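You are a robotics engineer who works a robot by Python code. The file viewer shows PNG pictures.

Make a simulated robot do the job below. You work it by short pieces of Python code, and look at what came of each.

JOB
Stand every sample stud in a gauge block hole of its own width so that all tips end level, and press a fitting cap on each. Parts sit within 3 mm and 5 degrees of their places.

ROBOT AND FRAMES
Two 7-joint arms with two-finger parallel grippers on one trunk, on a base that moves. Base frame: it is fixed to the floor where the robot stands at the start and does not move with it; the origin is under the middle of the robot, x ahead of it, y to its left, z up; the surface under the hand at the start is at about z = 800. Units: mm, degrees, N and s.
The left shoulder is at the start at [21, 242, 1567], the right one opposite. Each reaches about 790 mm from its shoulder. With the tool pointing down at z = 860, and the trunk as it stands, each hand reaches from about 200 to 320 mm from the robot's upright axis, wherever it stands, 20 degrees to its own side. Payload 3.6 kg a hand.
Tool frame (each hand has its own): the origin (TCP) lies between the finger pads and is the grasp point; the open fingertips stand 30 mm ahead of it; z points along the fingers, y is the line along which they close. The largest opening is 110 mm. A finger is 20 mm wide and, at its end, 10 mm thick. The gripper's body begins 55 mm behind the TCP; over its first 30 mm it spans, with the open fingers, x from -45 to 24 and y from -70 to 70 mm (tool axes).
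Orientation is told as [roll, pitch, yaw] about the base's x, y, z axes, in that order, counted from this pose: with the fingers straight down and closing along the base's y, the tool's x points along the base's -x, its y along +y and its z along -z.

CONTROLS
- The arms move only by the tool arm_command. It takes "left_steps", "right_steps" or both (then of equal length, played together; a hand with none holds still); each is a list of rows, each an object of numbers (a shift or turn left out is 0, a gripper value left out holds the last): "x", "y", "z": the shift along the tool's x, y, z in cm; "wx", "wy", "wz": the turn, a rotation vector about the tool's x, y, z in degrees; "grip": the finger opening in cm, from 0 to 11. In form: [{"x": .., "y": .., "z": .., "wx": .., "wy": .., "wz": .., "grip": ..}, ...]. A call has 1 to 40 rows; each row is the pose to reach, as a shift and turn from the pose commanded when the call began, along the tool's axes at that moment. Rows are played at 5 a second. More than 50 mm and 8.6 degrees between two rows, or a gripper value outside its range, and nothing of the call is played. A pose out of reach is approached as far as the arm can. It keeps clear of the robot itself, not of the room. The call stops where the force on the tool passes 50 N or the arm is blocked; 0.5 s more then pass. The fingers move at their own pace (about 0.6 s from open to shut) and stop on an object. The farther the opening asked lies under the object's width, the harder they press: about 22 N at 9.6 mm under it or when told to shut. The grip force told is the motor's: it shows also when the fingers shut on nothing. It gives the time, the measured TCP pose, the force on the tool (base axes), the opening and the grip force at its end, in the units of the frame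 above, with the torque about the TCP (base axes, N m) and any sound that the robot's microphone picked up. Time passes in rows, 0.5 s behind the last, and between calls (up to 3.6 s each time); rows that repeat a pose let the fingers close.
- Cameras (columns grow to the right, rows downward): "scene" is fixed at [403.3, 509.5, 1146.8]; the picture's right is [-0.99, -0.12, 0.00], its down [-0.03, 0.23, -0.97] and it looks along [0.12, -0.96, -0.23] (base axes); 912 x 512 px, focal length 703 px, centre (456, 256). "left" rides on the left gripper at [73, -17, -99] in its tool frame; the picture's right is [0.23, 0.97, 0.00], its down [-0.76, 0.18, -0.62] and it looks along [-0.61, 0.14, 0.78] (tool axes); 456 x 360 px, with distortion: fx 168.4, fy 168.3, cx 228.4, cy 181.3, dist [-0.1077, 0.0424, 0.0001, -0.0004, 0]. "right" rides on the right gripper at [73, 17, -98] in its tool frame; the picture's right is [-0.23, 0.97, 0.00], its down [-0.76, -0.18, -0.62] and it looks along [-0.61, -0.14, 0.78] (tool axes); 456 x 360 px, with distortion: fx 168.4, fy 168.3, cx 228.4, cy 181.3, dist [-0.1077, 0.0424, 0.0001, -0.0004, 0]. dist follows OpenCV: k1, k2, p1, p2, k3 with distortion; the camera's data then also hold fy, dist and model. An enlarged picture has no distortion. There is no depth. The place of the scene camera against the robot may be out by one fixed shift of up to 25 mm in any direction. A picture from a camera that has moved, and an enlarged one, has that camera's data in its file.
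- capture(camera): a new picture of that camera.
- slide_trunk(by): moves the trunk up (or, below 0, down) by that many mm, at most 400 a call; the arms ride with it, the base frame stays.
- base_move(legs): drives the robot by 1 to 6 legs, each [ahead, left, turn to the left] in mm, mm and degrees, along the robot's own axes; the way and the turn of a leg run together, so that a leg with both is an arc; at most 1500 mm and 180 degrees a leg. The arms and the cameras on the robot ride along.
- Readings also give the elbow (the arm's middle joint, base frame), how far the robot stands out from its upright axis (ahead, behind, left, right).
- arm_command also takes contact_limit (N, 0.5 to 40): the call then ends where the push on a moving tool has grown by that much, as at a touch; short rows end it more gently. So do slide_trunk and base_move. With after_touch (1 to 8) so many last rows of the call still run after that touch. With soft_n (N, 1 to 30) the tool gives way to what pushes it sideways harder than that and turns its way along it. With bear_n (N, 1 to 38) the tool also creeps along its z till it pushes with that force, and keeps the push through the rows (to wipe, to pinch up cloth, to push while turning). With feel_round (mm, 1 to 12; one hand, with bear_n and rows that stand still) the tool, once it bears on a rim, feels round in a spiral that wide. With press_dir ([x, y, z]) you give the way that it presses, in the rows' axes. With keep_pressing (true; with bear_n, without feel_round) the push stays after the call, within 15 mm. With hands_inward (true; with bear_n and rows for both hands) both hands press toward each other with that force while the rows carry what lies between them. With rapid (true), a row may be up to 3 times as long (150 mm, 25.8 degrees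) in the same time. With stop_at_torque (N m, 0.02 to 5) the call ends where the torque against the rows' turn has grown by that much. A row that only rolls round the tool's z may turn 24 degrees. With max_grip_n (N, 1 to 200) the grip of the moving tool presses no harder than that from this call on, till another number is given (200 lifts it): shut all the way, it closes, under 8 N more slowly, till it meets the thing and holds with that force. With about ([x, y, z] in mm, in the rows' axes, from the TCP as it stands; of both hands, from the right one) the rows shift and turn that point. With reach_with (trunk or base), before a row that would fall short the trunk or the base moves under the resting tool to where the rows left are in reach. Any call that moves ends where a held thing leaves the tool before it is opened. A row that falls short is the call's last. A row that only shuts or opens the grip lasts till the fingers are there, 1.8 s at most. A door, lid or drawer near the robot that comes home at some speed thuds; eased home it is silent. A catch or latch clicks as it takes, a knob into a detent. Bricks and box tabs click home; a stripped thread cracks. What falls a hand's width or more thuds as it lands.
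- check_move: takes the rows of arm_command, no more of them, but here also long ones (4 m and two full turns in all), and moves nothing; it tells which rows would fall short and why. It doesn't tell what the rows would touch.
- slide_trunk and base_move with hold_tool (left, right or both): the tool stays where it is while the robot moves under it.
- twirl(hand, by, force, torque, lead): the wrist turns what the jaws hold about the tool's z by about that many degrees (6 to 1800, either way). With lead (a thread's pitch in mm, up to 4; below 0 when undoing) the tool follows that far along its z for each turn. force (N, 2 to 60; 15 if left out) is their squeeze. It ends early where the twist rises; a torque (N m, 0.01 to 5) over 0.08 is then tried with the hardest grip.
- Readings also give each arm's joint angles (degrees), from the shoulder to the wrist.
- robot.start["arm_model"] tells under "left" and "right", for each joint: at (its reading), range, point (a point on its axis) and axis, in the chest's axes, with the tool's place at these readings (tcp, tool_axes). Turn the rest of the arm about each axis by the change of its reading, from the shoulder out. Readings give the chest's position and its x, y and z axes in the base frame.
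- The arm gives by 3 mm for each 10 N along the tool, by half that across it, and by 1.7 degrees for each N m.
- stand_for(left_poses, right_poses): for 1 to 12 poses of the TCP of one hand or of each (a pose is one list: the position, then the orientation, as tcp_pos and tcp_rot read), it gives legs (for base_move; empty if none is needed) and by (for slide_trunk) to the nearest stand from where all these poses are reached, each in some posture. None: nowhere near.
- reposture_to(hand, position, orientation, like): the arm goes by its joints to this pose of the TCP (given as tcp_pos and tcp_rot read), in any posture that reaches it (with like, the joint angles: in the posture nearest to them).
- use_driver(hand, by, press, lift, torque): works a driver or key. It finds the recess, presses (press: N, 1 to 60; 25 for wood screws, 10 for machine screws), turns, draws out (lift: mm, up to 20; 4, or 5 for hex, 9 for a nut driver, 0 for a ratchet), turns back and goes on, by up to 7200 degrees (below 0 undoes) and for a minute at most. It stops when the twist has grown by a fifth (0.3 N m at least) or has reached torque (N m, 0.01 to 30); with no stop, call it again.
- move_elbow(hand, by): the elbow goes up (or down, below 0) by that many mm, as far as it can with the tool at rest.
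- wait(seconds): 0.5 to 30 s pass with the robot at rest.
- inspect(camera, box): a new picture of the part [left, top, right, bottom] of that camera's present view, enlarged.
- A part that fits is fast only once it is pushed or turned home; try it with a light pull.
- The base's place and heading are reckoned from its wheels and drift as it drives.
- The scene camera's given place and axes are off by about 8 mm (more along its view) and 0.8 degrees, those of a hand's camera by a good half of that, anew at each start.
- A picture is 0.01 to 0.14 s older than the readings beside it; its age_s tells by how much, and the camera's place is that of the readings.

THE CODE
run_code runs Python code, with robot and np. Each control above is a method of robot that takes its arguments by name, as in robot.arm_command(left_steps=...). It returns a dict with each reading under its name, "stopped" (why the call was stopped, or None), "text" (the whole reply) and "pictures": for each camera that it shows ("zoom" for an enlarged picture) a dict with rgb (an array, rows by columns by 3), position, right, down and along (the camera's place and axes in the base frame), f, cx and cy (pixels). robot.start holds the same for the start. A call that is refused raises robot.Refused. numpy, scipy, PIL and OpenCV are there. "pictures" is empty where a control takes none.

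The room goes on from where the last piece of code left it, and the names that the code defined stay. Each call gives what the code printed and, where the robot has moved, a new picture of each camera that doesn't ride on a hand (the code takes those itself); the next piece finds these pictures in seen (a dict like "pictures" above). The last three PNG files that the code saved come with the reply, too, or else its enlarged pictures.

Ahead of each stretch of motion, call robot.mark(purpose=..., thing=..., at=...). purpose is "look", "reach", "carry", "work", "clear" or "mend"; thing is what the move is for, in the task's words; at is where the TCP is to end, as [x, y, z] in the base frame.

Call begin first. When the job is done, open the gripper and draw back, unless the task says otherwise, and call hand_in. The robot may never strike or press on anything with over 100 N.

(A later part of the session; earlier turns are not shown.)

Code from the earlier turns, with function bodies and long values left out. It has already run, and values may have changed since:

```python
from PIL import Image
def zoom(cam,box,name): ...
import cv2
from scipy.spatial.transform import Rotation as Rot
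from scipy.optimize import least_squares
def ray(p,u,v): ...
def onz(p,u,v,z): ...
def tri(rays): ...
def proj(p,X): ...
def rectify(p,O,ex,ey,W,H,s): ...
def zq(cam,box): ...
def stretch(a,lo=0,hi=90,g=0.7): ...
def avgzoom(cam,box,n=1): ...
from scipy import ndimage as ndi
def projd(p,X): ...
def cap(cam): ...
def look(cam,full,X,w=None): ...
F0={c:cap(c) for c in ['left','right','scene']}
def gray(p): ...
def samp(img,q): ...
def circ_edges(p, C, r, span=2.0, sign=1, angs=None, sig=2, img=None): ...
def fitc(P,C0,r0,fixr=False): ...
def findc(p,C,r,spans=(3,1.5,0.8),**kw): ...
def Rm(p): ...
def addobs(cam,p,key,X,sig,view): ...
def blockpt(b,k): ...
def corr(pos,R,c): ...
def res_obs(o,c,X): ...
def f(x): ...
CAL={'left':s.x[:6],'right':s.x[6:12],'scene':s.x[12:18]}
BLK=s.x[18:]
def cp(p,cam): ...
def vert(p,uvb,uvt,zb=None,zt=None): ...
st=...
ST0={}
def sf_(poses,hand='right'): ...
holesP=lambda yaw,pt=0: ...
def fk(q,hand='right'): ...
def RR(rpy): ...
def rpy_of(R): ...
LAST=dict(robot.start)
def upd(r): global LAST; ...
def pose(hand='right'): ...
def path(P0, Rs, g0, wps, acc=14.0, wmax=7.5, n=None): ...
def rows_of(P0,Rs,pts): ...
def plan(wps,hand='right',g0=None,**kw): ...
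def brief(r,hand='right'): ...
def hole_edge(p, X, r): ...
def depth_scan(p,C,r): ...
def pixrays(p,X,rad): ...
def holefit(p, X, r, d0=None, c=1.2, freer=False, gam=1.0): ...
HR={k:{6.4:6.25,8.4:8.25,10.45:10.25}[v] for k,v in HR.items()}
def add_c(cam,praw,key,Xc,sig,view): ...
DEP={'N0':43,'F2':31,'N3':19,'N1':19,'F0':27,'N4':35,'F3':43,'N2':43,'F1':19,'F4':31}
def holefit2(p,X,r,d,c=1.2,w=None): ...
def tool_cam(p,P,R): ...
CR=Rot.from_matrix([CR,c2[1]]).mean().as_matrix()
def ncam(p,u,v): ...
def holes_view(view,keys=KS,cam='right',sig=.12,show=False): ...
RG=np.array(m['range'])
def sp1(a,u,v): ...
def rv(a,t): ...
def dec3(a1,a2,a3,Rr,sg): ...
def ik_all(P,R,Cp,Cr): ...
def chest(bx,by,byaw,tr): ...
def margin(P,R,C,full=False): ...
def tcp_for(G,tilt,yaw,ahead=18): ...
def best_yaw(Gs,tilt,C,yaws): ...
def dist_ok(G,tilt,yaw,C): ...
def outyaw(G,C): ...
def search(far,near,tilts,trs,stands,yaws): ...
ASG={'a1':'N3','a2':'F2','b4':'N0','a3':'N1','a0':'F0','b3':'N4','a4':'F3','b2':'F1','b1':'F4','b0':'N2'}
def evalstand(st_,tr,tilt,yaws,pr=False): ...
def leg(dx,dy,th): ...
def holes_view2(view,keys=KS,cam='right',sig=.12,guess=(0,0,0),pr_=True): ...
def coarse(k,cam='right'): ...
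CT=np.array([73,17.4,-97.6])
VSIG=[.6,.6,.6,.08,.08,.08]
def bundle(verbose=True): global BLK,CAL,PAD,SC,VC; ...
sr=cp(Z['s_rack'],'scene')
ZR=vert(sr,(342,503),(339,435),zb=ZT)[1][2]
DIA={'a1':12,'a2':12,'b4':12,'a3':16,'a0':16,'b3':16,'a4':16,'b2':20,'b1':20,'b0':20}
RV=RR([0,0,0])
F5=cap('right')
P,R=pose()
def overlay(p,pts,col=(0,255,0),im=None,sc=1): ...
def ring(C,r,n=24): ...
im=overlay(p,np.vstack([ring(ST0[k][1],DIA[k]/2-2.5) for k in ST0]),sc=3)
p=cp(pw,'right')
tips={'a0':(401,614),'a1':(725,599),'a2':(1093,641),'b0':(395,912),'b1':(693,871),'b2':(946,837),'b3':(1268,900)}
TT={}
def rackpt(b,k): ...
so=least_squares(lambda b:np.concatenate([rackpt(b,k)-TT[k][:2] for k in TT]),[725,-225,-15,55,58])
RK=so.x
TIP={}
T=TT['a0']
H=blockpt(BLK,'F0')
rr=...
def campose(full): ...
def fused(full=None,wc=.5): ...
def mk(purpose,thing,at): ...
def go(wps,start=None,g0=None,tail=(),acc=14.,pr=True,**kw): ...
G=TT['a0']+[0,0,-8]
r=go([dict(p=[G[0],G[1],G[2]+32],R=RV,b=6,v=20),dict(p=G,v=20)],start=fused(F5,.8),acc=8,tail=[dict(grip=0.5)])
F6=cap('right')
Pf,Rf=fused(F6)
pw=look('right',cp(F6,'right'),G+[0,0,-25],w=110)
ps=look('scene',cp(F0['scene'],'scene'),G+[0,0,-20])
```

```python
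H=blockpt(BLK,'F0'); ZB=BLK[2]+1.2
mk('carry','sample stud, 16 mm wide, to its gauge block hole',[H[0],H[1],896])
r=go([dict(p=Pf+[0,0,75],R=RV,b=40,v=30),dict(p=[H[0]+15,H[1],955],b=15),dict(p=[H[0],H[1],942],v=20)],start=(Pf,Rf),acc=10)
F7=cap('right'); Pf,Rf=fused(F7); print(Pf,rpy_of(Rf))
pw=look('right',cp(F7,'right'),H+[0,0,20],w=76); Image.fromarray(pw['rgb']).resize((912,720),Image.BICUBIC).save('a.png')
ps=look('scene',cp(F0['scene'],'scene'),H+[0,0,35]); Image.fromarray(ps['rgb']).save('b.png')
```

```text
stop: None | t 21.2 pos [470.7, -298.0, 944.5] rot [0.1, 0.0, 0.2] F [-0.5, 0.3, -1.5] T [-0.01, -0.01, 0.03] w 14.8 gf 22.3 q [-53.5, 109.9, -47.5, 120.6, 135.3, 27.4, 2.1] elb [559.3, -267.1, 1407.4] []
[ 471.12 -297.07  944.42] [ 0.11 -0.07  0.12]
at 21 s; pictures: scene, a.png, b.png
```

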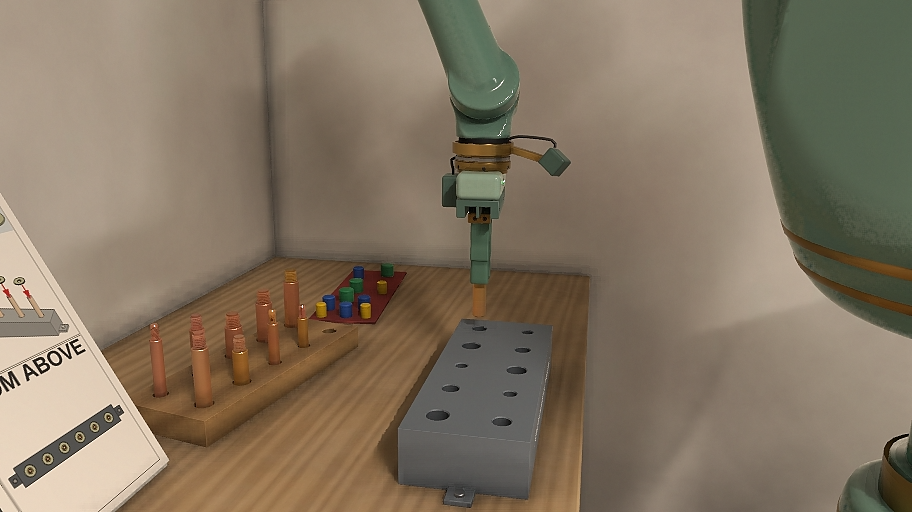

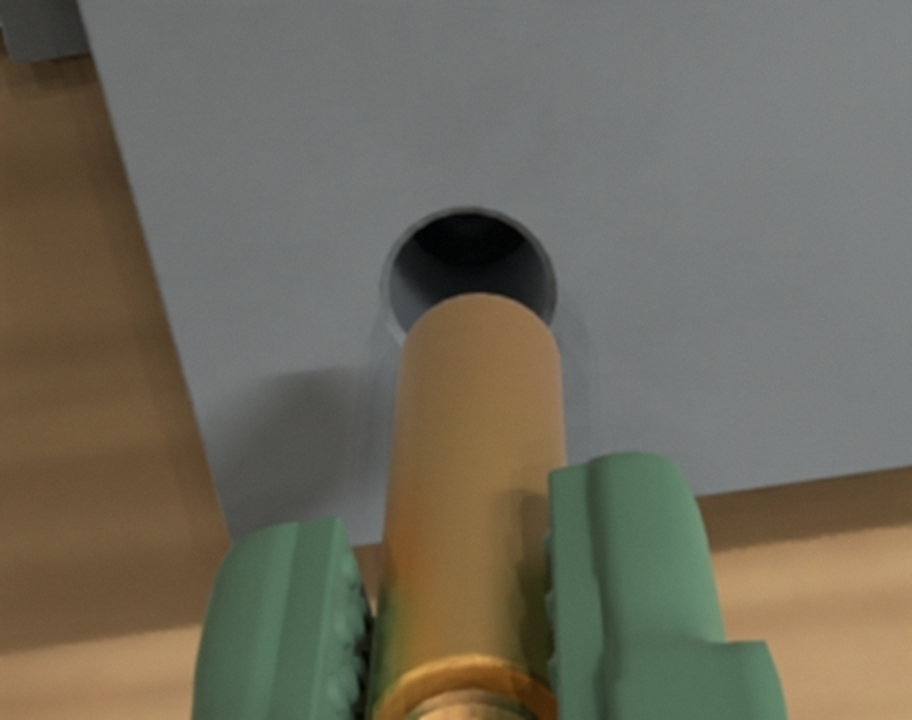

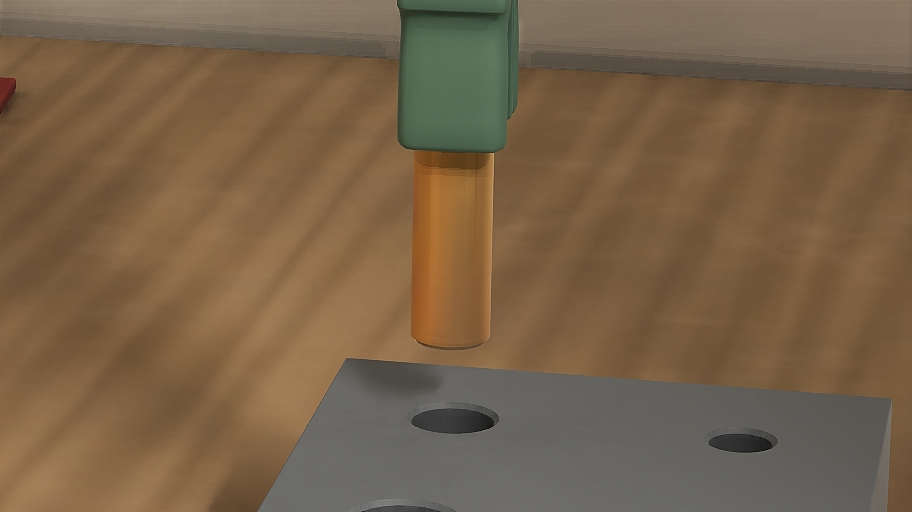

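```python
def sampc(p,q):
    if 'f3' not in p: p['f3']=[np.sqrt(p['rgb'][...,i].astype(np.float32)/255)*255 for i in range(3)]
    return np.stack([samp(c,q) for c in p['f3']],-1)
def edge1(p,C,N,span,sig=3):
    t=np.linspace(-span,span,61); X=C[:,None]+N[:,None]*t[None,:,None]; q=proj(p,X)
    v=sampc(p,q); g=ndi.gaussian_filter1d(v,sig,axis=1,order=1,mode='nearest')
    lum=g.mean(2,keepdims=True); g=np.sqrt(lum[...,0]**2+4*((g-lum)**2).sum(2))
    i=np.argmax(g[:,2:-2],1)+2; n=np.arange(len(i)); den=g[n,i-1]-2*g[n,i]+g[n,i+1]
    off=np.clip(.5*(g[n,i-1]-g[n,i+1])/np.where(den==0,1,den),-1,1); tt=t[i]+off*(t[1]-t[0])
    H_,W_=p['rgb'].shape[:2]; ok=(q[...,0].min(1)>1)&(q[...,0].max(1)<W_-2)&(q[...,1].min(1)>1)&(q[...,1].max(1)<H_-2)
    return C+N*tt[:,None],g[n,i]*ok
def side_edges(p,B,a,r,ss,span):
    out=[]
    for sg in (1,-1):
        C=B+np.outer(ss,a); n=np.cross(a,C-p['position']); n/=np.linalg.norm(n,axis=1)[:,None]
        E,g=edge1(p,C+sg*n*r,sg*n,span); out+=[(e,sg) for e,w in zip(E,g) if w>0]
    return out
def fit_stud(pics,B,r,ranges,lean=(0,0),lean_sig=3.,spans=(3,1.2,.7)):
    # B: centre of the lower end.  pics: corrected pictures.  returns B (same z), lean (deg, toward +x,+y going up)
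    x=np.array([B[0],B[1],lean[0],lean[1]]+[0.]*len(pics)); ax=lambda x:np.r_[np.tan(np.radians(x[2:4])),1]/np.linalg.norm(np.r_[np.tan(np.radians(x[2:4])),1])
    for sp in spans:
        E=[side_edges(p,np.r_[x[:2],B[2]],ax(x),r,np.linspace(*rg,28),sp) for p,rg in zip(pics,ranges)]
        Ds=[(np.array([e for e,_ in Ei])-p['position'],np.array([s for _,s in Ei])) for p,Ei in zip(pics,E)]
        def f(x):
            a=ax(x); b=np.r_[x[:2],B[2]]; rs=[]
            for j,(p,(d,sg)) in enumerate(zip(pics,Ds)):
                n=np.cross(a,d); n/=np.linalg.norm(n,axis=1)[:,None]; rs.append((n@(p['position']-b))*sg-r-x[4+j])
            return np.concatenate(rs+[(x[2:4]-lean)/lean_sig*.1,x[4:]*.5,(x[:2]-B[:2])*.01])
        so=least_squares(f,x,loss='cauchy',f_scale=.12); x=so.x
    return np.r_[x[:2],B[2]],x[2:4],x[4:],np.percentile(np.abs(so.fun),[50,80]),E
def arc_z(p,B,r,side,span=6):
    # height of the rim at the lower end (side=-1: arc nearest the camera)
    v=B-p['position']; a0=np.arctan2(v[1],v[0])+(np.pi if side<0 else 0); an=a0+np.radians(np.linspace(-50,50,25))
    Cc=B+r*np.stack([np.cos(an),np.sin(an),0*an],1); E,g=edge1(p,Cc,np.tile([0,0,1.],(len(an),1)),span,sig=1.5)
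    return np.median(E[:,2]),np.percentile(np.abs(E[:,2]-np.median(E[:,2])),70)
def pnp(full,keys,cam='right',occl=None):
    # refine this view's camera pose from the free holes; returns the 6-vector to add to CAL
    ob=[]
    for k in keys:
        X=blockpt(BLK,k); fc=cp(full,cam); u,v=projd(fc,X)
        if not(14<u<442 and 12<v<200) or np.linalg.norm((X-fc['position'])[:2])>190: continue
        if occl is not None and occl(X,HR[k]+4): continue
        pr=look(cam,fc,X); p=cp(pr,cam); C,r_,e=holefit2(p,X,HR[k],DEP[k])
        if abs(r_-HR[k])<.3 and e<8:
            d=Rm(p).T@(C-p['position']); ob.append(dict(pos=np.array(pr['position']),R=Rm(pr),n=d/np.linalg.norm(d),sig=.1,key=k,off=C-X))
    if not ob: return np.zeros(6),ob
    so=least_squares(lambda c:np.concatenate([res_obs(o,CAL[cam]+c,blockpt(BLK,o['key'])) for o in ob]+[c/VSIG]),np.zeros(6),loss='soft_l1')
    return so.x,[(o['key'],round(float(np.linalg.norm(res_obs(o,CAL[cam]+so.x,blockpt(BLK,o['key'])))*.1),2)) for o in ob]
def cpv(p,c):
    q=dict(p); pos,R=corr(np.array(p['position']),Rm(p),CAL['right']+c); q['position']=pos; q['right'],q['down'],q['along']=R.T; return q
vc,info=pnp(F7,['N0','N1','N2','F1','F2']); print(vc,info)
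ph=cpv(pw,vc); pS=cp(ps,'scene')
B0=np.array([H[0],H[1],871.]); z,_=arc_z(pS,B0,8,-1); print(z,_); B0[2]=z
B,ln,rb,e,E=fit_stud([ph,pS],B0,8,[(2,30),(2,33)]); print(B,B-H,ln,rb,e,arc_z(pS,B,8,-1,2.5),arc_z(ph,B,8,-1,3))
Image.fromarray(overlay(ph,np.vstack([[e for e,_ in E[0]],ring(H,8.25),ring(B,8)]),sc=2)).save('a.png'); Image.fromarray(overlay(pS,np.vstack([[e for e,_ in E[1]],ring(H,8.25),ring(B,8)]))).save('b.png')
Pv=ph['position']-Rm(ph)@(CR@Rot.from_rotvec(np.radians(CAL['right'][3:])).as_matrix()).T@(CT+CR@CAL['right'][:3]); print('tcp by vision',Pv)
```

```text
[-1.2  -0.29 -0.53  0.04 -0.   -0.05] [('N0', 0.02), ('N1', 0.03), ('N2', 0.03), ('F1', 0.03), ('F2', 0.03)]
868.2120380356907 0.4052102482318559
[ 471.15 -296.98  868.21] [ 0.71  1.25 14.73] [-0.09 -0.09] [-0.08 -0.07] [0.04 0.06] (np.float64(868.5949997584024), np.float64(0.2869013623023875)) (np.float64(870.9942211225629), np.float64(0.05749078810210903))
tcp by vision [ 470.65 -297.19  944.51]
at 21 s; pictures: a.png, b.png
```

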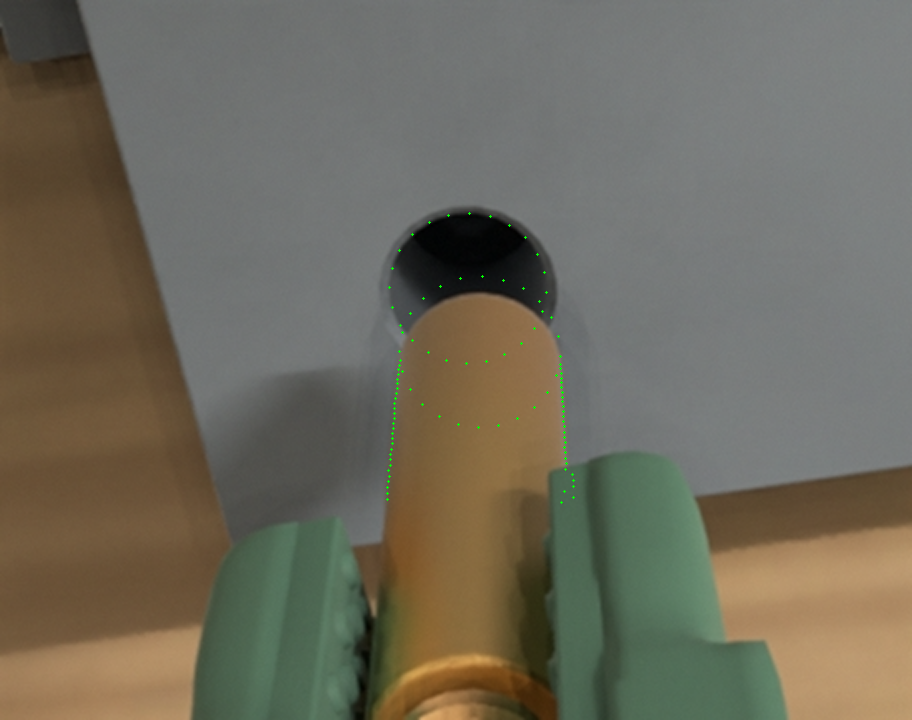

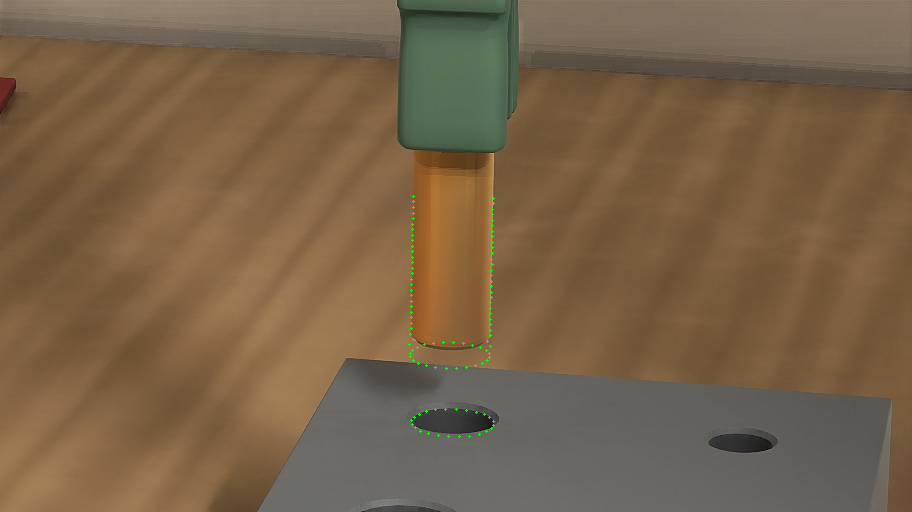

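```python
z,_=arc_z(ph,np.r_[B[:2],872.],8,-1,5); print(z,_,arc_z(pS,np.r_[B[:2],z],8,-1,2))
def insert_rows(Rs,dxy,gap,depth,extra=1.5,dR=None):
    # gap: lower end over the block's top; shift dxy is made before the end reaches the top
    zs=[];z=0;tot=gap+depth+extra
    while z<tot-1e-6:
        rem=gap+depth-z
        stp=5 if rem>7 else (2.5 if rem>3 else 1.)
        if gap-3<z+stp and z<gap+2: stp=min(stp,3)
        if z==0: stp=min(stp,2)
        z=min(z+stp,tot); zs.append(z)
    pts=[]
    for z in zs:
        f=min(1,z/max(gap-5,2)); R=Rs if dR is None else Rot.from_rotvec(dR*f).as_matrix()@Rs
        pts.append((np.array([dxy[0]*f,dxy[1]*f,-z]),R,None))
    return rows_of(np.zeros(3),Rs,pts)
gap=z-1-ZB
rows=insert_rows(Rf,(H-B)[:2],gap,DEP['F0']); print(gap,len(rows))
r=upd(robot.arm_command(right_steps=rows,contact_limit=7)); brief(r); print(r['text'][:300])
F8=cap('right'); Pf,Rf=fused(F8); print(Pf)
pw=look('right',cp(F8,'right'),H+[0,0,20],w=76); Image.fromarray(pw['rgb']).resize((912,720),Image.BICUBIC).save('a.png')
ps=look('scene',cp(F0['scene'],'scene'),H+[0,0,35]); Image.fromarray(ps['rgb']).save('b.png')
```

```text
871.9778532907367 0.0727801258365389 (np.float64(872.0955826227863), np.float64(0.11461496988936228))
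16.294561943461417 14
stop: stopped in row 14 (right hand): the force on the tool changed by as much as was asked; the commanded pose now lies on the row's line, as far along as the tool got | t 24.6 pos [469.0, -298.5, 899.7] rot [0.0, 0.0, 0.2] F [0.1, 0.7, 1.7] T [-0.05, -0.04, -0.02] w 14.8 gf 21.4 q [-59.1, 99.5, -36.0, 113.2, 152.4, 23.1, -17.5] elb [543.6, -302.1, 1368.6] []
t: 24.6
left_tcp_pos: [-66.2, 358.5, 963.2]
left_tcp_rot: [-0.1, -0.1, 80.2]
left_ft_force: [0.0, -0.6, 0.3]
left_ft_torque: [0.0, 0.01, 0.01]
left_gripper_width: 109.7
left_gripper_force: 0.0
left_joint angles: [-25.1, 72.5, -20.4, 134.4, 66.7, -84.0, 106.1]
left_elbow: [-334.0, 346.9, 1268.1]
righ
[ 469.08 -298.61  899.78]
at 25 s; pictures: scene, a.png, b.png
```

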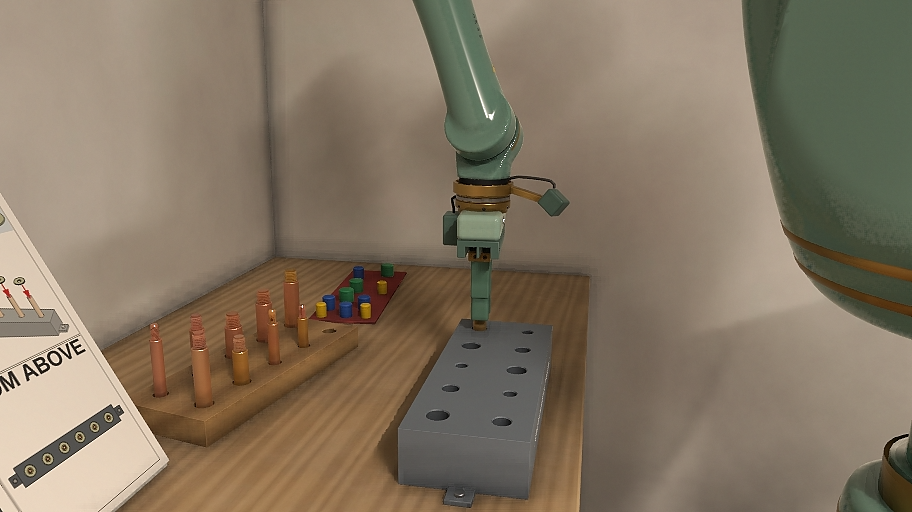

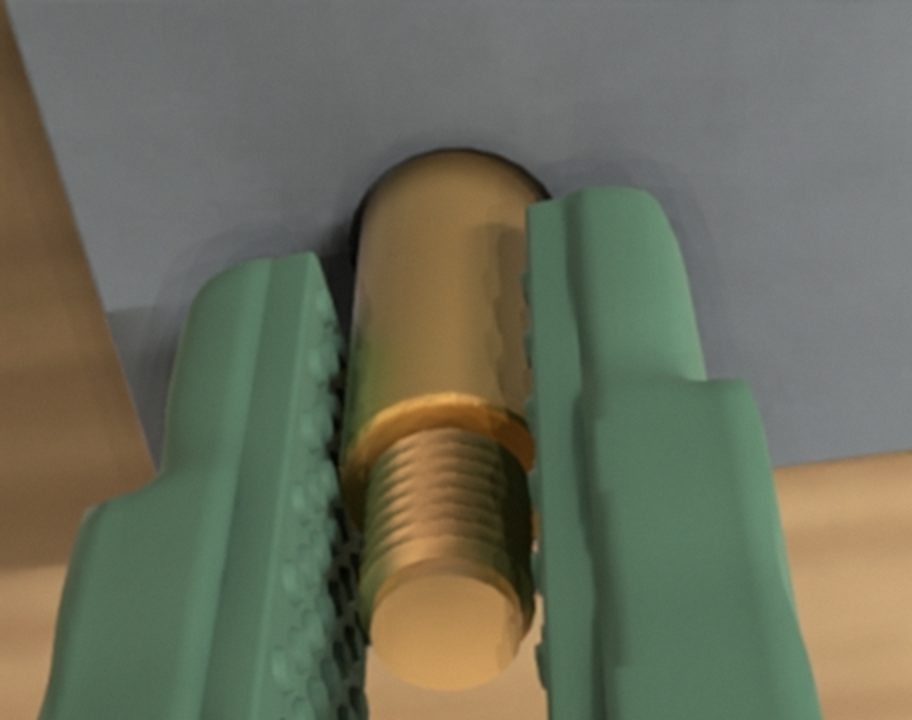

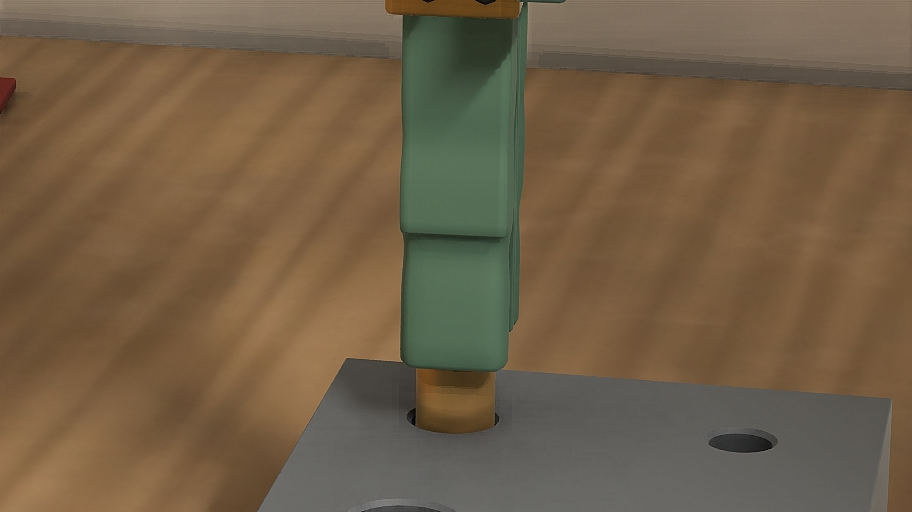

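```python
def chk(wps,start=None):
    P0,Rs=start or pose(); pts=[];R=Rs
    for w in wps:
        R=w.get('R',R); pts.append((np.array(w['p'],float),R,None))
    return robot.check_move(right_steps=rows_of(P0,Rs,pts))['text']
for k in TT: TIP[k]=TT[k]
def cyc(k,y1,y2,t1=0):
    T=TIP[k]; H=blockpt(BLK,ASG[k]); L=round(T[2]-ZR)+21
    return [dict(p=T+[0,0,40],R=RR([0,-t1,y1])),dict(p=T+[0,0,-8]),dict(p=[T[0],T[1],915+L-8]),dict(p=[H[0],H[1],915+L-8],R=RR([0,-t1,y2])),dict(p=[H[0],H[1],900]),dict(p=[H[0],H[1],950])]
up=[dict(p=Pf+[0,0,55])]
for k in ASG:
    if k!='a0': print(k,ASG[k],chk(up+cyc(k,-25 if k=='b4' else 0,0)))
```

```text
a1 N3 every row is in reach
a2 F2 right hand would fall short: row 2, 3, 4, 6 (row 2: joint 1 at its end (1 is at the shoulder); short by 3.0 mm and 0.0 degrees; another posture of the arm reaches the last pose; with reach_with the robot looks for a place from which the rows are in reach)
b4 N0 right hand would fall short: row 2, 3, 4 (row 2: joint 1 at its end (1 is at the shoulder); short by 90.0 mm and 6.0 degrees; another posture of the arm reaches the last pose; with reach_with the robot looks for a place from which the rows are in reach)
a3 N1 right hand would fall short: row 2, 3, 4 (row 2: joint 1 at its end (1 is at the shoulder); short by 51.0 mm and 0.0 degrees; another posture of the arm reaches the last pose; with reach_with the robot looks for a place from which the rows are in reach)
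b3 N4 right hand would fall short: row 2, 3, 4, 5, 6, 7 (row 2: joint 1 at its end (1 is at the shoulder); short by 67.0 mm and 0.0 degrees; another posture of the arm reaches the last pose; with reach_with the robot looks for a place from which the rows are in reach)
a4 F3 right hand would fall short: row 2, 3, 4, 6, 7 (row 2: joint 1 at its end (1 is at the shoulder); short by 54.0 mm and 0.0 degrees; another posture of the arm reaches the last pose; with reach_with the robot looks for a place from which the rows are in reach)
b2 F1 right hand would fall short: row 2, 3, 4, 6 (row 2: joint 1 at its end (1 is at the shoulder); short by 59.0 mm and 0.0 degrees; another posture of the arm reaches the last pose; with reach_with the robot looks for a place from which the rows are in reach)
b1 F4 every row is in reach
b0 N2 right hand would fall short: row 5, 6, 7 (row 5: joint 4 at its end (1 is at the shoulder); short by 14.0 mm and 0.0 degrees; another posture of the arm reaches the last pose; with reach_with the robot looks for a place from which the rows are in reach)
at 25 s; pictures: scene
```

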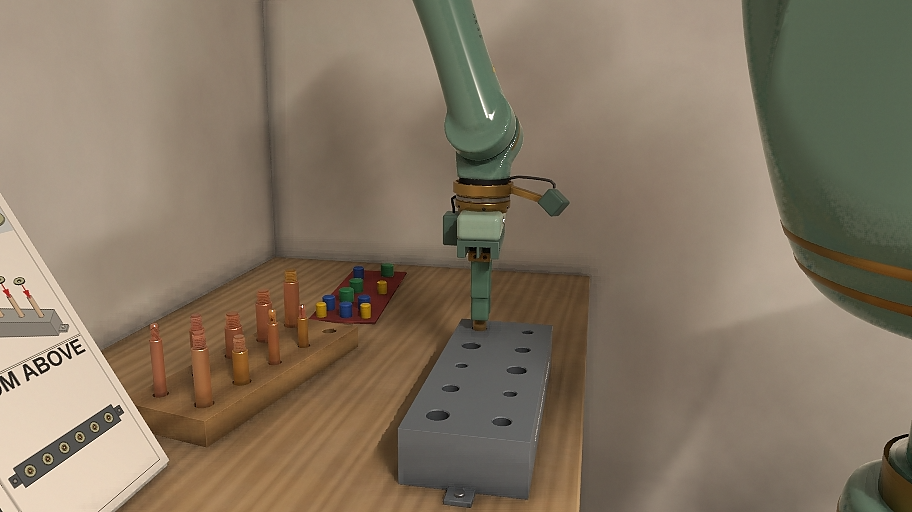

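```python
def Cnow(): return np.array(LAST['chest position'],float),np.array(LAST['chest axes'],float).T
def jac(q):
    p,R,pts,axs=fk(q); return p,R,np.vstack([np.cross(axs,p-pts).T/300,axs.T]),pts
def track(q,wps,C,k0=0.,qref=None,step=12):
    q=np.array(q,float); log=[]; worst=99
    for w in wps:
        p,R,J,_=jac(q); pt=C[1].T@(np.array(w['p'])-C[0]); Rt=C[1].T@w['R'] if 'R' in w else R
        n=int(max(np.linalg.norm(pt-p)/step,2)); dR=Rot.from_matrix(Rt@R.T).as_rotvec(); p0,Rs=p,R
        for i in range(1,n+1):
            pi=p0+(pt-p0)*i/n; Ri=Rot.from_rotvec(dR*i/n).as_matrix()@Rs
            for it in range(2):
                p,R,J,pts=jac(q); e=np.r_[(pi-p)/300,Rot.from_matrix(Ri@R.T).as_rotvec()]
                dq=J.T@np.linalg.solve(J@J.T+1e-4*np.eye(6),e)
                if k0 and it==0:
                    N=np.eye(7)-np.linalg.pinv(J)@J; dq+=N@(k0*np.radians(qref-q))
                q=q+np.degrees(dq)
            worst=min(worst,np.min(np.minimum(q-RG[:,0],RG[:,1]-q)))
        log.append((np.round(q),np.round(C[0]+C[1]@jac(q)[3][3])))
    return q,log,worst
C=Cnow()
q,log,w=track([-2.4,102.6,-68.6,124.6,46.9,-31.2,117.0],[dict(p=[668.2,-332.4,926.9],R=RV),dict(p=[668,-332,880]),dict(p=[668,-332,945]),dict(p=[471,-298,944]),dict(p=[469,-298,900])],C)
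for l in log: print(l)
for nm,Pp in [('b4',TIP['b4']+[0,0,-8]),('b2',TIP['b2']+[0,0,-8]),('N0',np.r_[blockpt(BLK,'N0')[:2],900]),('N0hi',np.r_[blockpt(BLK,'N0')[:2],965]),('N2hi',np.r_[blockpt(BLK,'N2')[:2],965]),('N4hi',np.r_[blockpt(BLK,'N4')[:2],955]),('mid',[600,-230,1000])]:
    s_=ik_all(np.array(Pp,float),RV,*C); print(nm,Pp)
    if s_ is None: print('  none'); continue
    q,ok,E,Ec,d=s_; print('  d',round(d))
    for i in range(len(q)):
        if ok[i] and np.min(np.minimum(q[i]-RG[:,0],RG[:,1]-q[i]))>0 and i%2==0: print('  ',np.round(q[i]),np.round(E[i]),round(Ec[i,1]))
```

```text
(array([ -5.,  94., -64.,  77., 140., -30.,  14.]), array([ 525., -328., 1369.]))
(array([ -4.,  85., -63.,  67., 135., -32.,  15.]), array([ 519., -328., 1318.]))
(array([ -6.,  98., -65.,  80., 142., -29.,  13.]), array([ 526., -326., 1387.]))
(array([-56., 111., -46., 121., 133.,  28.,   5.]), array([ 564., -259., 1406.]))
(array([-70., 103., -28., 113., 145.,  25.,  -8.]), array([ 553., -286., 1367.]))
b4 [ 781.43 -120.84  896.47]
  d 581
   [ 36.  58. -54.  42. 103. -71.  47.] [ 546. -209. 1231.] -495
   [ 28.  53. -29.  42.  88. -80.  48.] [ 532. -207. 1206.] -483
   [ 24.  47.  -8.  42.  74. -88.  46.] [ 519. -196. 1184.] -465
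   [ 24.  40.  11.  42.  59. -94.  43.] [ 509. -177. 1167.] -445
   [ 27.  33.  28.  42.  44. -98.  38.] [ 502. -151. 1156.] -423
   [ 32.  28.  44.  42.  26. -99.  30.] [ 500. -123. 1154.] -404
   [ 38.  23.  61.  42.   8. -97.  22.] [ 502.  -96. 1160.] -388
   [ 45.  21.  77.  42. -11. -92.  13.] [ 509.  -72. 1174.] -379
   [ 53.  20.  93.  42. -31. -85.   5.] [ 520.  -55. 1194.] -376
   [ 60.  21. 109.  42. -52. -76.  -1.] [ 534.  -47. 1217.] -381
   [ 67.  25. 125.  42. -73. -67.  -6.] [ 548.  -49. 1242.] -393
   [ 72.  29. 141.  42. -95. -58.  -7.] [ 561.  -61. 1264.] -410
   [  72.   55. -142.   42.  159.  -48.   28.] [ 578. -161. 1289.] -488
   [  62.   60. -115.   42.  137.  -54.   37.] [ 570. -184. 1275.] -497
   [ 49.  61. -84.  42. 118. -62.  44.] [ 559. -201. 1255.] -500
b2 [ 751.95 -232.86  871.74]
  d 576
   [ 11.  64. -35.  45. 104. -65.  34.] [ 518. -273. 1226.] -513
   [  6.  57. -11.  45.  90. -75.  35.] [ 501. -271. 1201.] -499
   [  5.  49.   8.  45.  76. -83.  34.] [ 488. -258. 1176.] -481
   [  8.  42.  24.  45.  62. -90.  31.] [ 479. -237. 1156.] -461
   [ 13.  36.  40.  45.  47. -95.  26.] [ 475. -210. 1143.] -441
   [ 20.  31.  55.  45.  31. -97.  19.] [ 478. -180. 1137.] -424
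   [ 27.  28.  70.  45.  14. -95.  10.] [ 486. -151. 1141.] -411
   [ 35.  26.  85.  45.  -5. -91.   1.] [ 499. -126. 1153.] -405
   [ 44.  27. 100.  45. -24. -85.  -8.] [ 515. -109. 1172.] -406
   [ 51.  29. 115.  45. -44. -76. -15.] [ 532. -101. 1196.] -414
   [ 59.  33. 130.  45. -64. -67. -21.] [ 549. -103. 1221.] -428
   [ 65.  38. 145.  45. -86. -57. -24.] [ 562. -115. 1246.] -447
   [  45.   69. -103.   45.  140.  -47.   23.] [ 551. -247. 1269.] -522
   [ 25.  68. -66.  45. 120. -56.  30.] [ 535. -265. 1250.] -521
N0 [ 412.66 -294.22  900.  ]
  d 352
   [-57.   5.  40. 120.  63. -87.  44.] [ 151. -362. 1196.] -289
   [ -45.   -6.   51.  120.   63. -100.   34.] [ 129. -295. 1148.] -229
   [ -31.  -15.   65.  120.   60. -112.   24.] [ 133. -220. 1109.] -185
   [ -14.  -20.   81.  120.   54. -120.   12.] [ 164. -146. 1082.] -160
   [   3.  -20.   98.  120.   44. -124.   -4.] [ 217.  -81. 1071.] -160
   [  20.  -16.  115.  120.   31. -122.  -24.] [ 287.  -33. 1078.] -183
   [  35.   -7.  128.  120.   16. -114.  -45.] [ 365.   -9. 1102.] -227
   [  47.    5.  140.  120.    2. -103.  -67.] [ 441.  -10. 1139.] -286
N0hi [ 412.66 -294.22  965.  ]
  d 302
   [-61.   4.  48. 131.  73. -99.  49.] [ 139. -368. 1214.] -284
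   [ -47.   -7.   58.  131.   75. -116.   43.] [ 124. -300. 1155.] -229
   [ -31.  -15.   70.  131.   75. -132.   36.] [ 136. -224. 1108.] -189
   [ -13.  -18.   85.  131.   71. -144.   27.] [ 175. -149. 1078.] -171
   [   6.  -17.  101.  131.   61. -149.   11.] [ 236.  -83. 1068.] -175
   [  23.  -12.  115.  131.   41. -143.  -14.] [ 311.  -34. 1080.] -202
   [  38.   -3.  126.  131.   20. -131.  -41.] [ 391.   -9. 1111.] -248
   [  51.    8.  135.  131.    1. -115.  -66.] [ 468.  -10. 1160.] -307
   [ 63.  22. 142. 131. -14. -98. -89.] [ 531.  -38. 1218.] -373
   [  75.   36.  146.  131.  -24.  -81. -109.] [ 572.  -88. 1280.] -437
   [  88.   50.  146.  131.  -30.  -64. -130.] [ 588. -155. 1339.] -492
   [ 108.   65.  139.  131.  -29.  -48. -153.] [ 575. -231. 1386.] -531
N2hi [ 420.68 -178.65  965.  ]
  d 265
   [ -58.   26.   24.  139.   65. -100.   86.] [ 247. -403. 1212.] -390
   [ -49.   10.   30.  139.   67. -114.   77.] [ 188. -350. 1163.] -310
   [ -39.   -5.   38.  139.   66. -127.   67.] [ 150. -275. 1123.] -232
   [ -27.  -18.   49.  139.   62. -136.   54.] [ 137. -186. 1098.] -166
   [ 65. -14. 135. 139.  -4. -98. -60.] [ 406.  103. 1219.] -187
   [ 77.   0. 145. 139. -12. -84. -82.] [ 480.   79. 1272.] -259
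   [151.  82. 133. 139.  31. -50. 146.] [ 535. -314. 1384.] -553
N4hi [428.7  -63.07 955.  ]
  d 284
   [-19.  66. -27. 135.  65. -92. 130.] [ 474. -335. 1233.] -520
   [ -29.   49.   -9.  135.   67. -107.  121.] [ 400. -349. 1179.] -472
   [ -31.   31.    1.  135.   67. -120.  112.] [ 323. -332. 1133.] -402
   [ -29.   13.    9.  135.   65. -132.  101.] [ 250. -286. 1100.] -317
   [ -25.   -4.   18.  135.   57. -138.   86.] [ 192. -217. 1083.] -228
   [ -18.  -21.   29.  135.   44. -137.   66.] [ 154. -133. 1086.] -145
   [  85.   69. -146.  135.   53.  -63.  154.] [ 575. -225. 1335.] -527
   [ 26.  77. -80. 135.  60. -77. 141.] [ 535. -292. 1287.] -539
mid [600, -230, 1000]
  d 383
   [-55.  50.  42. 112.  91. -95.  73.] [ 380. -408. 1255.] -494
   [ -40.   39.   43.  112.   91. -116.   74.] [ 350. -377. 1187.] -452
   [ -26.   27.   48.  112.   91. -136.   74.] [ 332. -324. 1129.] -404
   [ -13.   17.   55.  112.   92. -157.   75.] [ 330. -254. 1088.] -357
   [  32.    0.   86.  112.   26. -146.   10.] [ 403.  -34. 1106.] -273
   [  48.    1.   97.  112.   -3. -126.  -18.] [ 446.   13. 1156.] -275
   [  64.    4.  109.  112.  -25. -105.  -39.] [ 489.   36. 1220.] -293
   [ 78.  11. 119. 112. -42. -85. -56.] [ 528.   32. 1291.] -326
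   [ 92.  20. 127. 112. -57. -65. -69.] [ 558.    2. 1359.] -368
   [106.  30. 133. 112. -70. -45. -80.] [ 576.  -52. 1417.] -416
   [120.  42. 137. 112. -83. -25. -88.] [ 579. -121. 1458.] -463
   [ 136.   53.  137.  112. -113.   -6.  -78.] [ 566. -199. 1476.] -504
   [158.  65. 130. 112.  99. -15.  65.] [ 541. -275. 1470.] -533
at 25 s; pictures: none, as the robot has not moved
```

```python
ORDER=['b4','b2','a3','a2','b0','a4','a1','b1','b3']
def allw(order,y4=-25):
    w=[]
    for k in order: w+=cyc(k,y4 if k=='b4' else 0,0)
    return w
Pm=np.array([620,-215,1000.]); s_=ik_all(Pm,RR([0,0,-10]),*C); q,ok,E,Ec,d=s_
qa,_,_=track(LAST['right_joint angles'],[dict(p=[469,-298,1000],R=RV)],C); print(qa)
for i in range(len(q)):
    if ok[i] and 20<q[i,2]<100 and np.min(np.minimum(q[i]-RG[:,0],RG[:,1]-q[i]))>3:
        qe,log,w=track(q[i],allw(ORDER),C,step=25); Q=np.array([l[0] for l in log]); El=np.array([l[1] for l in log])
        X=np.array([C[0]+C[1]@fk(qa+(q[i]-qa)*t)[0] for t in np.linspace(0,1,21)])
        print(np.round(q[i]),'worst',round(w,1),'\n   min',Q.min(0),'max',Q.max(0),'elbow',El.min(0),El.max(0),'\n   path',X.min(0).round(),X.max(0).round())
```

```text
[-36.26 118.1  -65.44 129.13 128.39  26.23   7.89]
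[-58.  59.  40. 109.  93. -87.  84.] worst -1.5 
   min [  16.   51. -131.   42.   -4.  -97.    6.] max [ 47. 115. -19. 145. 151. -28. 157.] elbow [ 468. -368. 1200.] [ 551. -205. 1469.] 
   path [ 416. -298.  950.] [ 619.  -88. 1000.]
[-49.  53.  39. 109.  92. -97.  84.] worst -10.4 
   min [ -76.   10.  -15.   42.   53. -136.   24.] max [ 25.  61.  47. 145.  93. -79. 121.] elbow [ 171. -421. 1107.] [ 529. -200. 1294.] 
   path [ 413. -298.  953.] [ 619.  -75. 1000.]
[ -42.   47.   39.  109.   92. -107.   85.] worst -6.1 
   min [ -68.   -7.   -6.   42.   49. -170.   21.] max [ 24.  55.  55. 145.  98. -87. 114.] elbow [ 140. -392. 1077.] [ 521. -175. 1248.] 
   path [ 410. -298.  955.] [ 619.  -60. 1000.]
[ -35.   41.   40.  109.   92. -117.   85.] worst -96.9 
   min [ -58.  -34.    2.   42.   51. -261.   17.] max [ 35.  50.  81. 145. 137. -91. 147.] elbow [ 126. -355. 1066.] [ 514.   -9. 1205.] 
   path [ 408. -298.  957.] [ 619.  -46. 1000.]
[ -28.   35.   42.  109.   91. -127.   85.] worst -23.1 
   min [ -48.  -29.    9.   42.   38. -171.   16.] max [ 24.  44.  70. 146.  89. -93. 109.] elbow [ 124. -312. 1066.] [ 510.  -48. 1173.] 
   path [ 407. -298.  959.] [ 619.  -31. 1001.]
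[ -22.   30.   45.  109.   91. -137.   86.] worst -11.7 
   min [ -37.  -29.   15.   42.   39. -163.   15.] max [ 28.  39.  78. 145.  88. -95.  86.] elbow [ 134. -261. 1066.] [ 507.  -25. 1164.] 
   path [ 407. -298.  960.] [ 624.  -17. 1009.]
[ -15.   24.   48.  109.   90. -147.   86.] worst -11.3 
   min [ -19.  -34.   20.   42.   31. -163.    9.] max [ 33.  37.  89. 145.  94. -96.  84.] elbow [ 137. -246. 1066.] [ 505.    0. 1161.] 
   path [ 407. -298.  962.] [ 630.   -3. 1022.]
[  -9.   19.   52.  109.   90. -156.   86.] worst -105.6 
   min [ -22.  -39.   20.   42.   48. -270.   29.] max [ 44.  35. 115. 145. 138. -97. 149.] elbow [ 143. -201. 1068.] [ 504.   54. 1160.] 
   path [ 408. -298.  964.] [ 641.   11. 1038.]
[  27.    2.   78.  109.   37. -152.   36.] worst -15.7 
   min [ -11.  -39.   41.   42.   21. -171.    3.] max [ 40.  36. 112. 145.  64. -97.  60.] elbow [ 140. -236. 1068.] [ 500.   18. 1160.] 
   path [ 447. -298.  971.] [ 787.  101. 1220.]
[  34.    1.   84.  109.   21. -143.   20.] worst -22.7 
   min [   5.  -46.   60.   42.    6. -161.   -9.] max [ 47.  34. 116. 145.  49. -96.  48.] elbow [ 150. -215. 1071.] [ 503.   53. 1176.] 
   path [ 455. -298.  973.] [ 816.  119. 1286.]
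[  42.    0.   90.  109.    7. -133.    6.] worst -26.3 
   min [  20.  -49.   74.   42.   -9. -151.  -24.] max [ 54.  33. 120. 145.  35. -93.  40.] elbow [ 175. -193. 1078.] [ 509.   93. 1197.] 
   path [ 463. -298.  976.] [ 831.  130. 1359.]
[  50.    1.   96.  109.   -6. -123.   -6.] worst -26.6 
   min [  30.  -50.   85.   42.  -23. -141.  -39.] max [ 60.  33. 125. 145.  23. -88.  34.] elbow [ 205. -175. 1091.] [ 526.  125. 1220.] 
   path [ 467. -300.  979.] [ 834.  141. 1430.]
at 25 s; pictures: none, as the robot has not moved
```

```python
LEN={'a1':73,'a3':73,'b2':73,'a0':81,'a2':85,'b1':85,'b3':89,'a4':97,'b4':97,'b0':97}
ZTIP=908.5
def obstacles(done,skip=None):
    ob=[(blockpt(BLK,ASG[k])[:2],DIA[k]/2,ZTIP) for k in done if k!=skip]
    return ob+[(TIP[k][:2],DIA[k]/2,TIP[k][2]) for k in ASG if k not in done and k!=skip]
def segd(p,a,b):
    t=np.clip((p-a)@(b-a)/max((b-a)@(b-a),1e-9),0,1); return np.linalg.norm(a+t*(b-a)-p),t
def carry_wps(k,done,y1=0,y2=0,G=None,gap=10):
    T=TIP[k]; H=blockpt(BLK,ASG[k]); below=LEN[k]-8; r=DIA[k]/2
    G=T+[0,0,-8] if G is None else G
    u=(H-G)[:2]; D=np.linalg.norm(u); u/=D
    zend=ZB+gap+below; z1=zend+4; s1=60; z2=zend+8
    for c,rr_,zt_ in obstacles(done,k):
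        d,t=segd(c,G[:2],H[:2]); need=zt_+12+below if d<rr_+r+16 else (zt_+12+30 if d<rr_+45 else 0)
        if need:
            if t<.5: z1=max(z1,need); s1=max(s1,t*D+30)
            else: z2=max(z2,need)
    w=[dict(p=[G[0],G[1],z1+6],R=RR([0,0,y1]),b=min(35,z1+6-G[2]-32),v=32)]
    w.append(dict(p=np.r_[G[:2]+u*s1,z1+2],b=40))
    w.append(dict(p=np.r_[H[:2]-u*(14 if z2<zend+20 else 4),z2+2],R=RR([0,0,y2]),b=18))
    w.append(dict(p=[H[0],H[1],zend],v=22))
    return w
def reach_wps(k,P,y1=0):
    T=TIP[k]; u=(T-P)[:2]; u/=np.linalg.norm(u)
    return [dict(p=[P[0],P[1],962],b=14,v=30),dict(p=np.r_[T[:2]-u*14,max(950,T[2]+52)],R=RR([0,0,y1]),b=14,g=DIA[k]+15),dict(p=T+[0,0,40],v=22)]
def seq(order,done0,P,yaws,first_direct=False):
    done=list(done0); W=[]; tags=[]
    for k in order:
        y1,y2=yaws.get(k,(0,0)); H=blockpt(BLK,ASG[k])
        w=reach_wps(k,P,y1)[(1 if first_direct and k==order[0] else 0):]+[dict(p=TIP[k]+[0,0,-8])]+carry_wps(k,done,y1,y2)+[dict(p=[H[0],H[1],900])]
        W+=w; tags+=[k]*len(w); P=np.array([H[0],H[1],900]); done.append(k)
    return W,tags
ORDER=['b4','a3','b2','b0','a2','a1','a4','b3','b1']
YAW={'b4':(-25,0)}
def simulate(q0,order,done0,P,C,yaws=YAW,fd=False,pr=False):
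    W,tags=seq(order,done0,P,yaws,fd); qe,log,w=track(q0,W,C,step=25); Q=np.array([l[0] for l in log]); mg=np.minimum(Q-RG[:,0],RG[:,1]-Q)
    out=[]
    for k in order:
        i=[j for j,t in enumerate(tags) if t==k]; m_=mg[i]; a_,b_=np.unravel_index(np.argmin(m_),m_.shape); out.append('%s:%d(j%d)'%(k,m_.min(),b_+1))
        if pr: print(k,Q[i[-1]],log[i[-1]][1])
    return ' '.join(out)
for i in range(len(q)):
    if ok[i] and 20<q[i,2]<50 and np.min(np.minimum(q[i]-RG[:,0],RG[:,1]-q[i]))>3:
        print(np.round(q[i]),simulate(q[i],ORDER,['a0'],Pm,C,fd=True))
```

```text
[-58.  59.  40. 109.  93. -87.  84.] b4:-23(j1) a3:-15(j1) b2:-50(j1) b0:-46(j1) a2:5(j4) a1:1(j4) a4:5(j4) b3:10(j4) b1:8(j4)
[-49.  53.  39. 109.  92. -97.  84.] b4:-14(j1) a3:-7(j1) b2:-6(j1) b0:-14(j1) a2:-32(j1) a1:-37(j1) a4:-28(j1) b3:-43(j1) b1:-42(j1)
[ -42.   47.   39.  109.   92. -107.   85.] b4:-5(j1) a3:1(j1) b2:3(j1) b0:-2(j4) a2:5(j4) a1:1(j4) a4:5(j4) b3:10(j4) b1:8(j4)
[ -35.   41.   40.  109.   92. -117.   85.] b4:4(j1) a3:11(j1) b2:8(j4) b0:-2(j4) a2:5(j4) a1:1(j4) a4:5(j4) b3:10(j4) b1:8(j4)
[ -28.   35.   42.  109.   91. -127.   85.] b4:6(j4) a3:13(j4) b2:8(j4) b0:-2(j4) a2:5(j4) a1:1(j4) a4:5(j4) b3:10(j4) b1:8(j4)
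[ -22.   30.   45.  109.   91. -137.   86.] b4:6(j4) a3:9(j2) b2:8(j4) b0:-2(j4) a2:4(j2) a1:1(j4) a4:5(j4) b3:9(j2) b1:8(j2)
[ -15.   24.   48.  109.   90. -147.   86.] b4:4(j2) a3:3(j2) b2:3(j2) b0:-87(j6) a2:-84(j6) a1:-88(j6) a4:-86(j6) b3:-97(j6) b1:-96(j6)
at 25 s; pictures: none, as the robot has not moved
```

```python
ORDER=['b4','a3','b0','a1','b3','b2','a2','a4','b1']
cands=[q[i] for i in range(len(q)) if ok[i] and 39.5<q[i,2]<46 and -40<q[i,0]<-20]
for c_ in cands: print(np.round(c_),simulate(c_,ORDER,['a0'],Pm,C,fd=True))
QL=[-30,36.5,41.5,109,91,-124,85]
X=np.array([C[0]+C[1]@fk(qa+(np.array(QL)-qa)*t)[0] for t in np.linspace(0,1,11)]); print(X.round())
print(np.array([(C[1]@fk(qa+(np.array(QL)-qa)*t)[1])[:,2] for t in np.linspace(0,1,11)]))
def release(k,ztop=962,extra=()):
    P0,Rs=fused(); gw=DIA[k]+14
    rows=[dict(grip=gw/10)]+rows_of(P0,Rs,path(P0,Rs,gw,[dict(p=[P0[0],P0[1],ztop],v=30,g=gw)]+list(extra),acc=10))
    r=upd(robot.arm_command(right_steps=rows)); brief(r); return r
mk('clear','sample stud, 16 mm wide, standing in its hole',[469,-298.5,1005])
r=release('a0',1005)
ps=look('scene',cp(F0['scene'],'scene'),H+[0,0,35]); Image.fromarray(overlay(cp(ps,'scene'),ring([H[0],H[1],908.5],5.5))).save('b.png')
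```

```text
[ -35.   41.   40.  109.   92. -117.   85.] b4:4(j1) a3:11(j1) b0:7(j4) a1:5(j4) b3:5(j4) b2:8(j4) a2:16(j4) a4:13(j4) b1:13(j4)
[ -28.   35.   42.  109.   91. -127.   85.] b4:6(j4) a3:13(j4) b0:7(j4) a1:5(j4) b3:5(j4) b2:8(j4) a2:16(j4) a4:13(j4) b1:13(j4)
[ -22.   30.   45.  109.   91. -137.   86.] b4:6(j4) a3:9(j2) b0:7(j4) a1:5(j4) b3:5(j4) b2:8(j2) a2:15(j2) a4:13(j4) b1:13(j4)
[[ 469. -298. 1000.]
 [ 435. -223.  969.]
 [ 413. -158.  959.]
 [ 406. -106.  959.]
 [ 416.  -68.  964.]
 [ 442.  -43.  971.]
 [ 481.  -35.  978.]
 [ 527.  -47.  985.]
 [ 572.  -81.  992.]
 [ 606. -138.  996.]
 [ 617. -215.  997.]]
[[-0.    0.   -1.  ]
 [-0.2   0.19 -0.96]
 [-0.35  0.31 -0.89]
 [-0.44  0.36 -0.82]
 [-0.48  0.38 -0.79]
 [-0.46  0.38 -0.81]
 [-0.38  0.36 -0.85]
 [-0.27  0.33 -0.91]
 [-0.15  0.26 -0.95]
 [-0.04  0.15 -0.99]
 [-0.    0.   -1.  ]]
stop: None | t 26.8 pos [469.3, -299.0, 1006.0] rot [0.0, -0.1, 0.2] F [0.0, 1.1, -0.2] T [-0.02, 0.0, 0.03] w 30.2 gf 0.1 q [-35.4, 119.1, -66.8, 129.8, 126.7, 26.4, 9.1] elb [550.9, -251.7, 1467.6] []
at 27 s; pictures: scene, b.png
```

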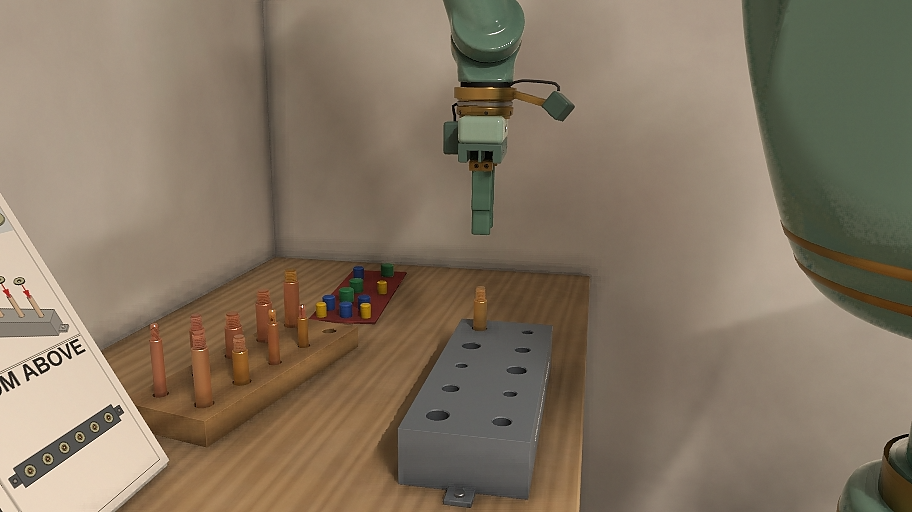

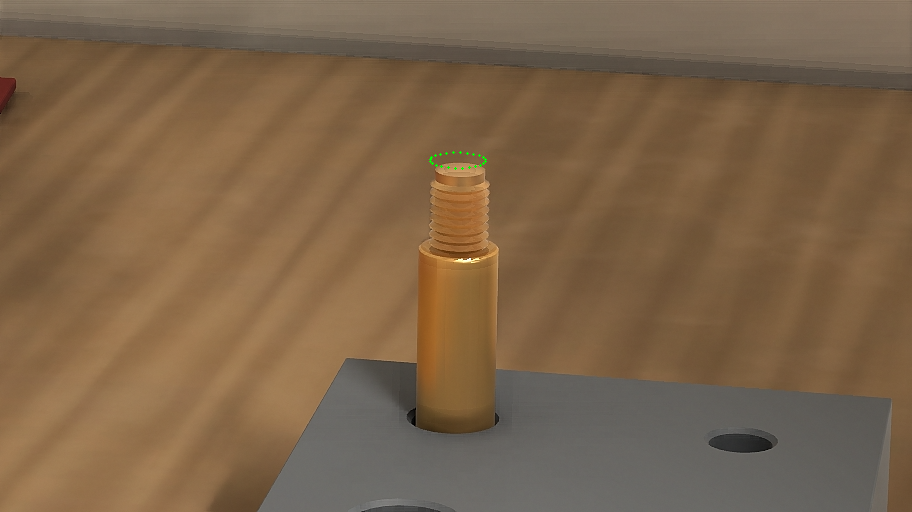

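```python
DONE=['a0']; ZTIP=907
mk('reach','sample stud, 12 mm wide, longest (elbow goes low on the way)',TIP['b4']+[0,0,-8])
try:
    r=upd(robot.reposture_to(hand='right',position=[620,-215,1000],orientation=[0,0,-10],like=QL)); brief(r); print(r['chest position'])
    P,R=pose(); print(chk(reach_wps('b4',P,-25)[1:]+[dict(p=TIP['b4']+[0,0,-8])]+carry_wps('b4',DONE,-25,0)+[dict(p=np.r_[blockpt(BLK,'N0')[:2],898])]))
except robot.Refused as e: print('refused',e)
```

```text
stop: None | t 30.3 pos [619.6, -215.0, 999.6] rot [0.0, 0.0, -10.2] F [0.5, 0.2, 0.1] T [0.01, 0.01, 0.03] w 30.2 gf 0.0 q [-32.9, 39.2, 41.0, 109.0, 91.1, -119.6, 84.8] elb [366.9, -359.1, 1174.0] []
[80.2, 3.7, 1373.7]
every row is in reach
at 30 s; pictures: scene
```

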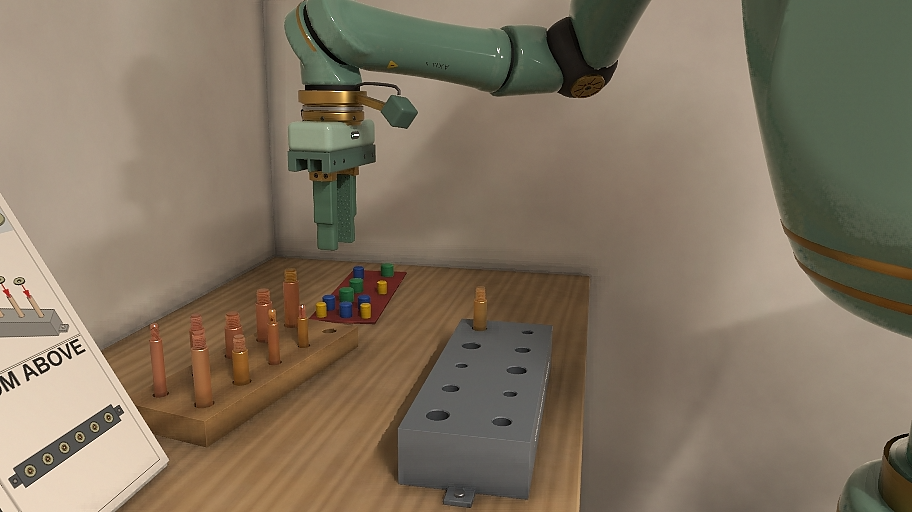

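```python
F9=cap('right'); pw=look('right',cp(F9,'right'),[770,-70,880],w=170); p=cp(pw,'right')
edge=np.array([[730.8+147*t,-34.5-12.3*t,804+259*t] for t in np.linspace(0,1,30)])
im=overlay(p,np.vstack([edge]+[ring(TIP[k],DIA[k]/2-2.5) for k in ['a4','b4','a3','b3']]),sc=3); Image.fromarray(im).save('a.png')
Rg=RR([0,0,-25]); Gp=TIP['b4']+[0,0,-8]
body=np.array([Gp+Rg@[x,y,z] for x in (-45,-20,0,24) for y in (-75,75) for z in (-55,-85,-115)])
print(min(np.linalg.norm(b_-e_) for b_ in body for e_ in edge))
```

```text
12.509672256907004
at 30 s; pictures: a.png
```

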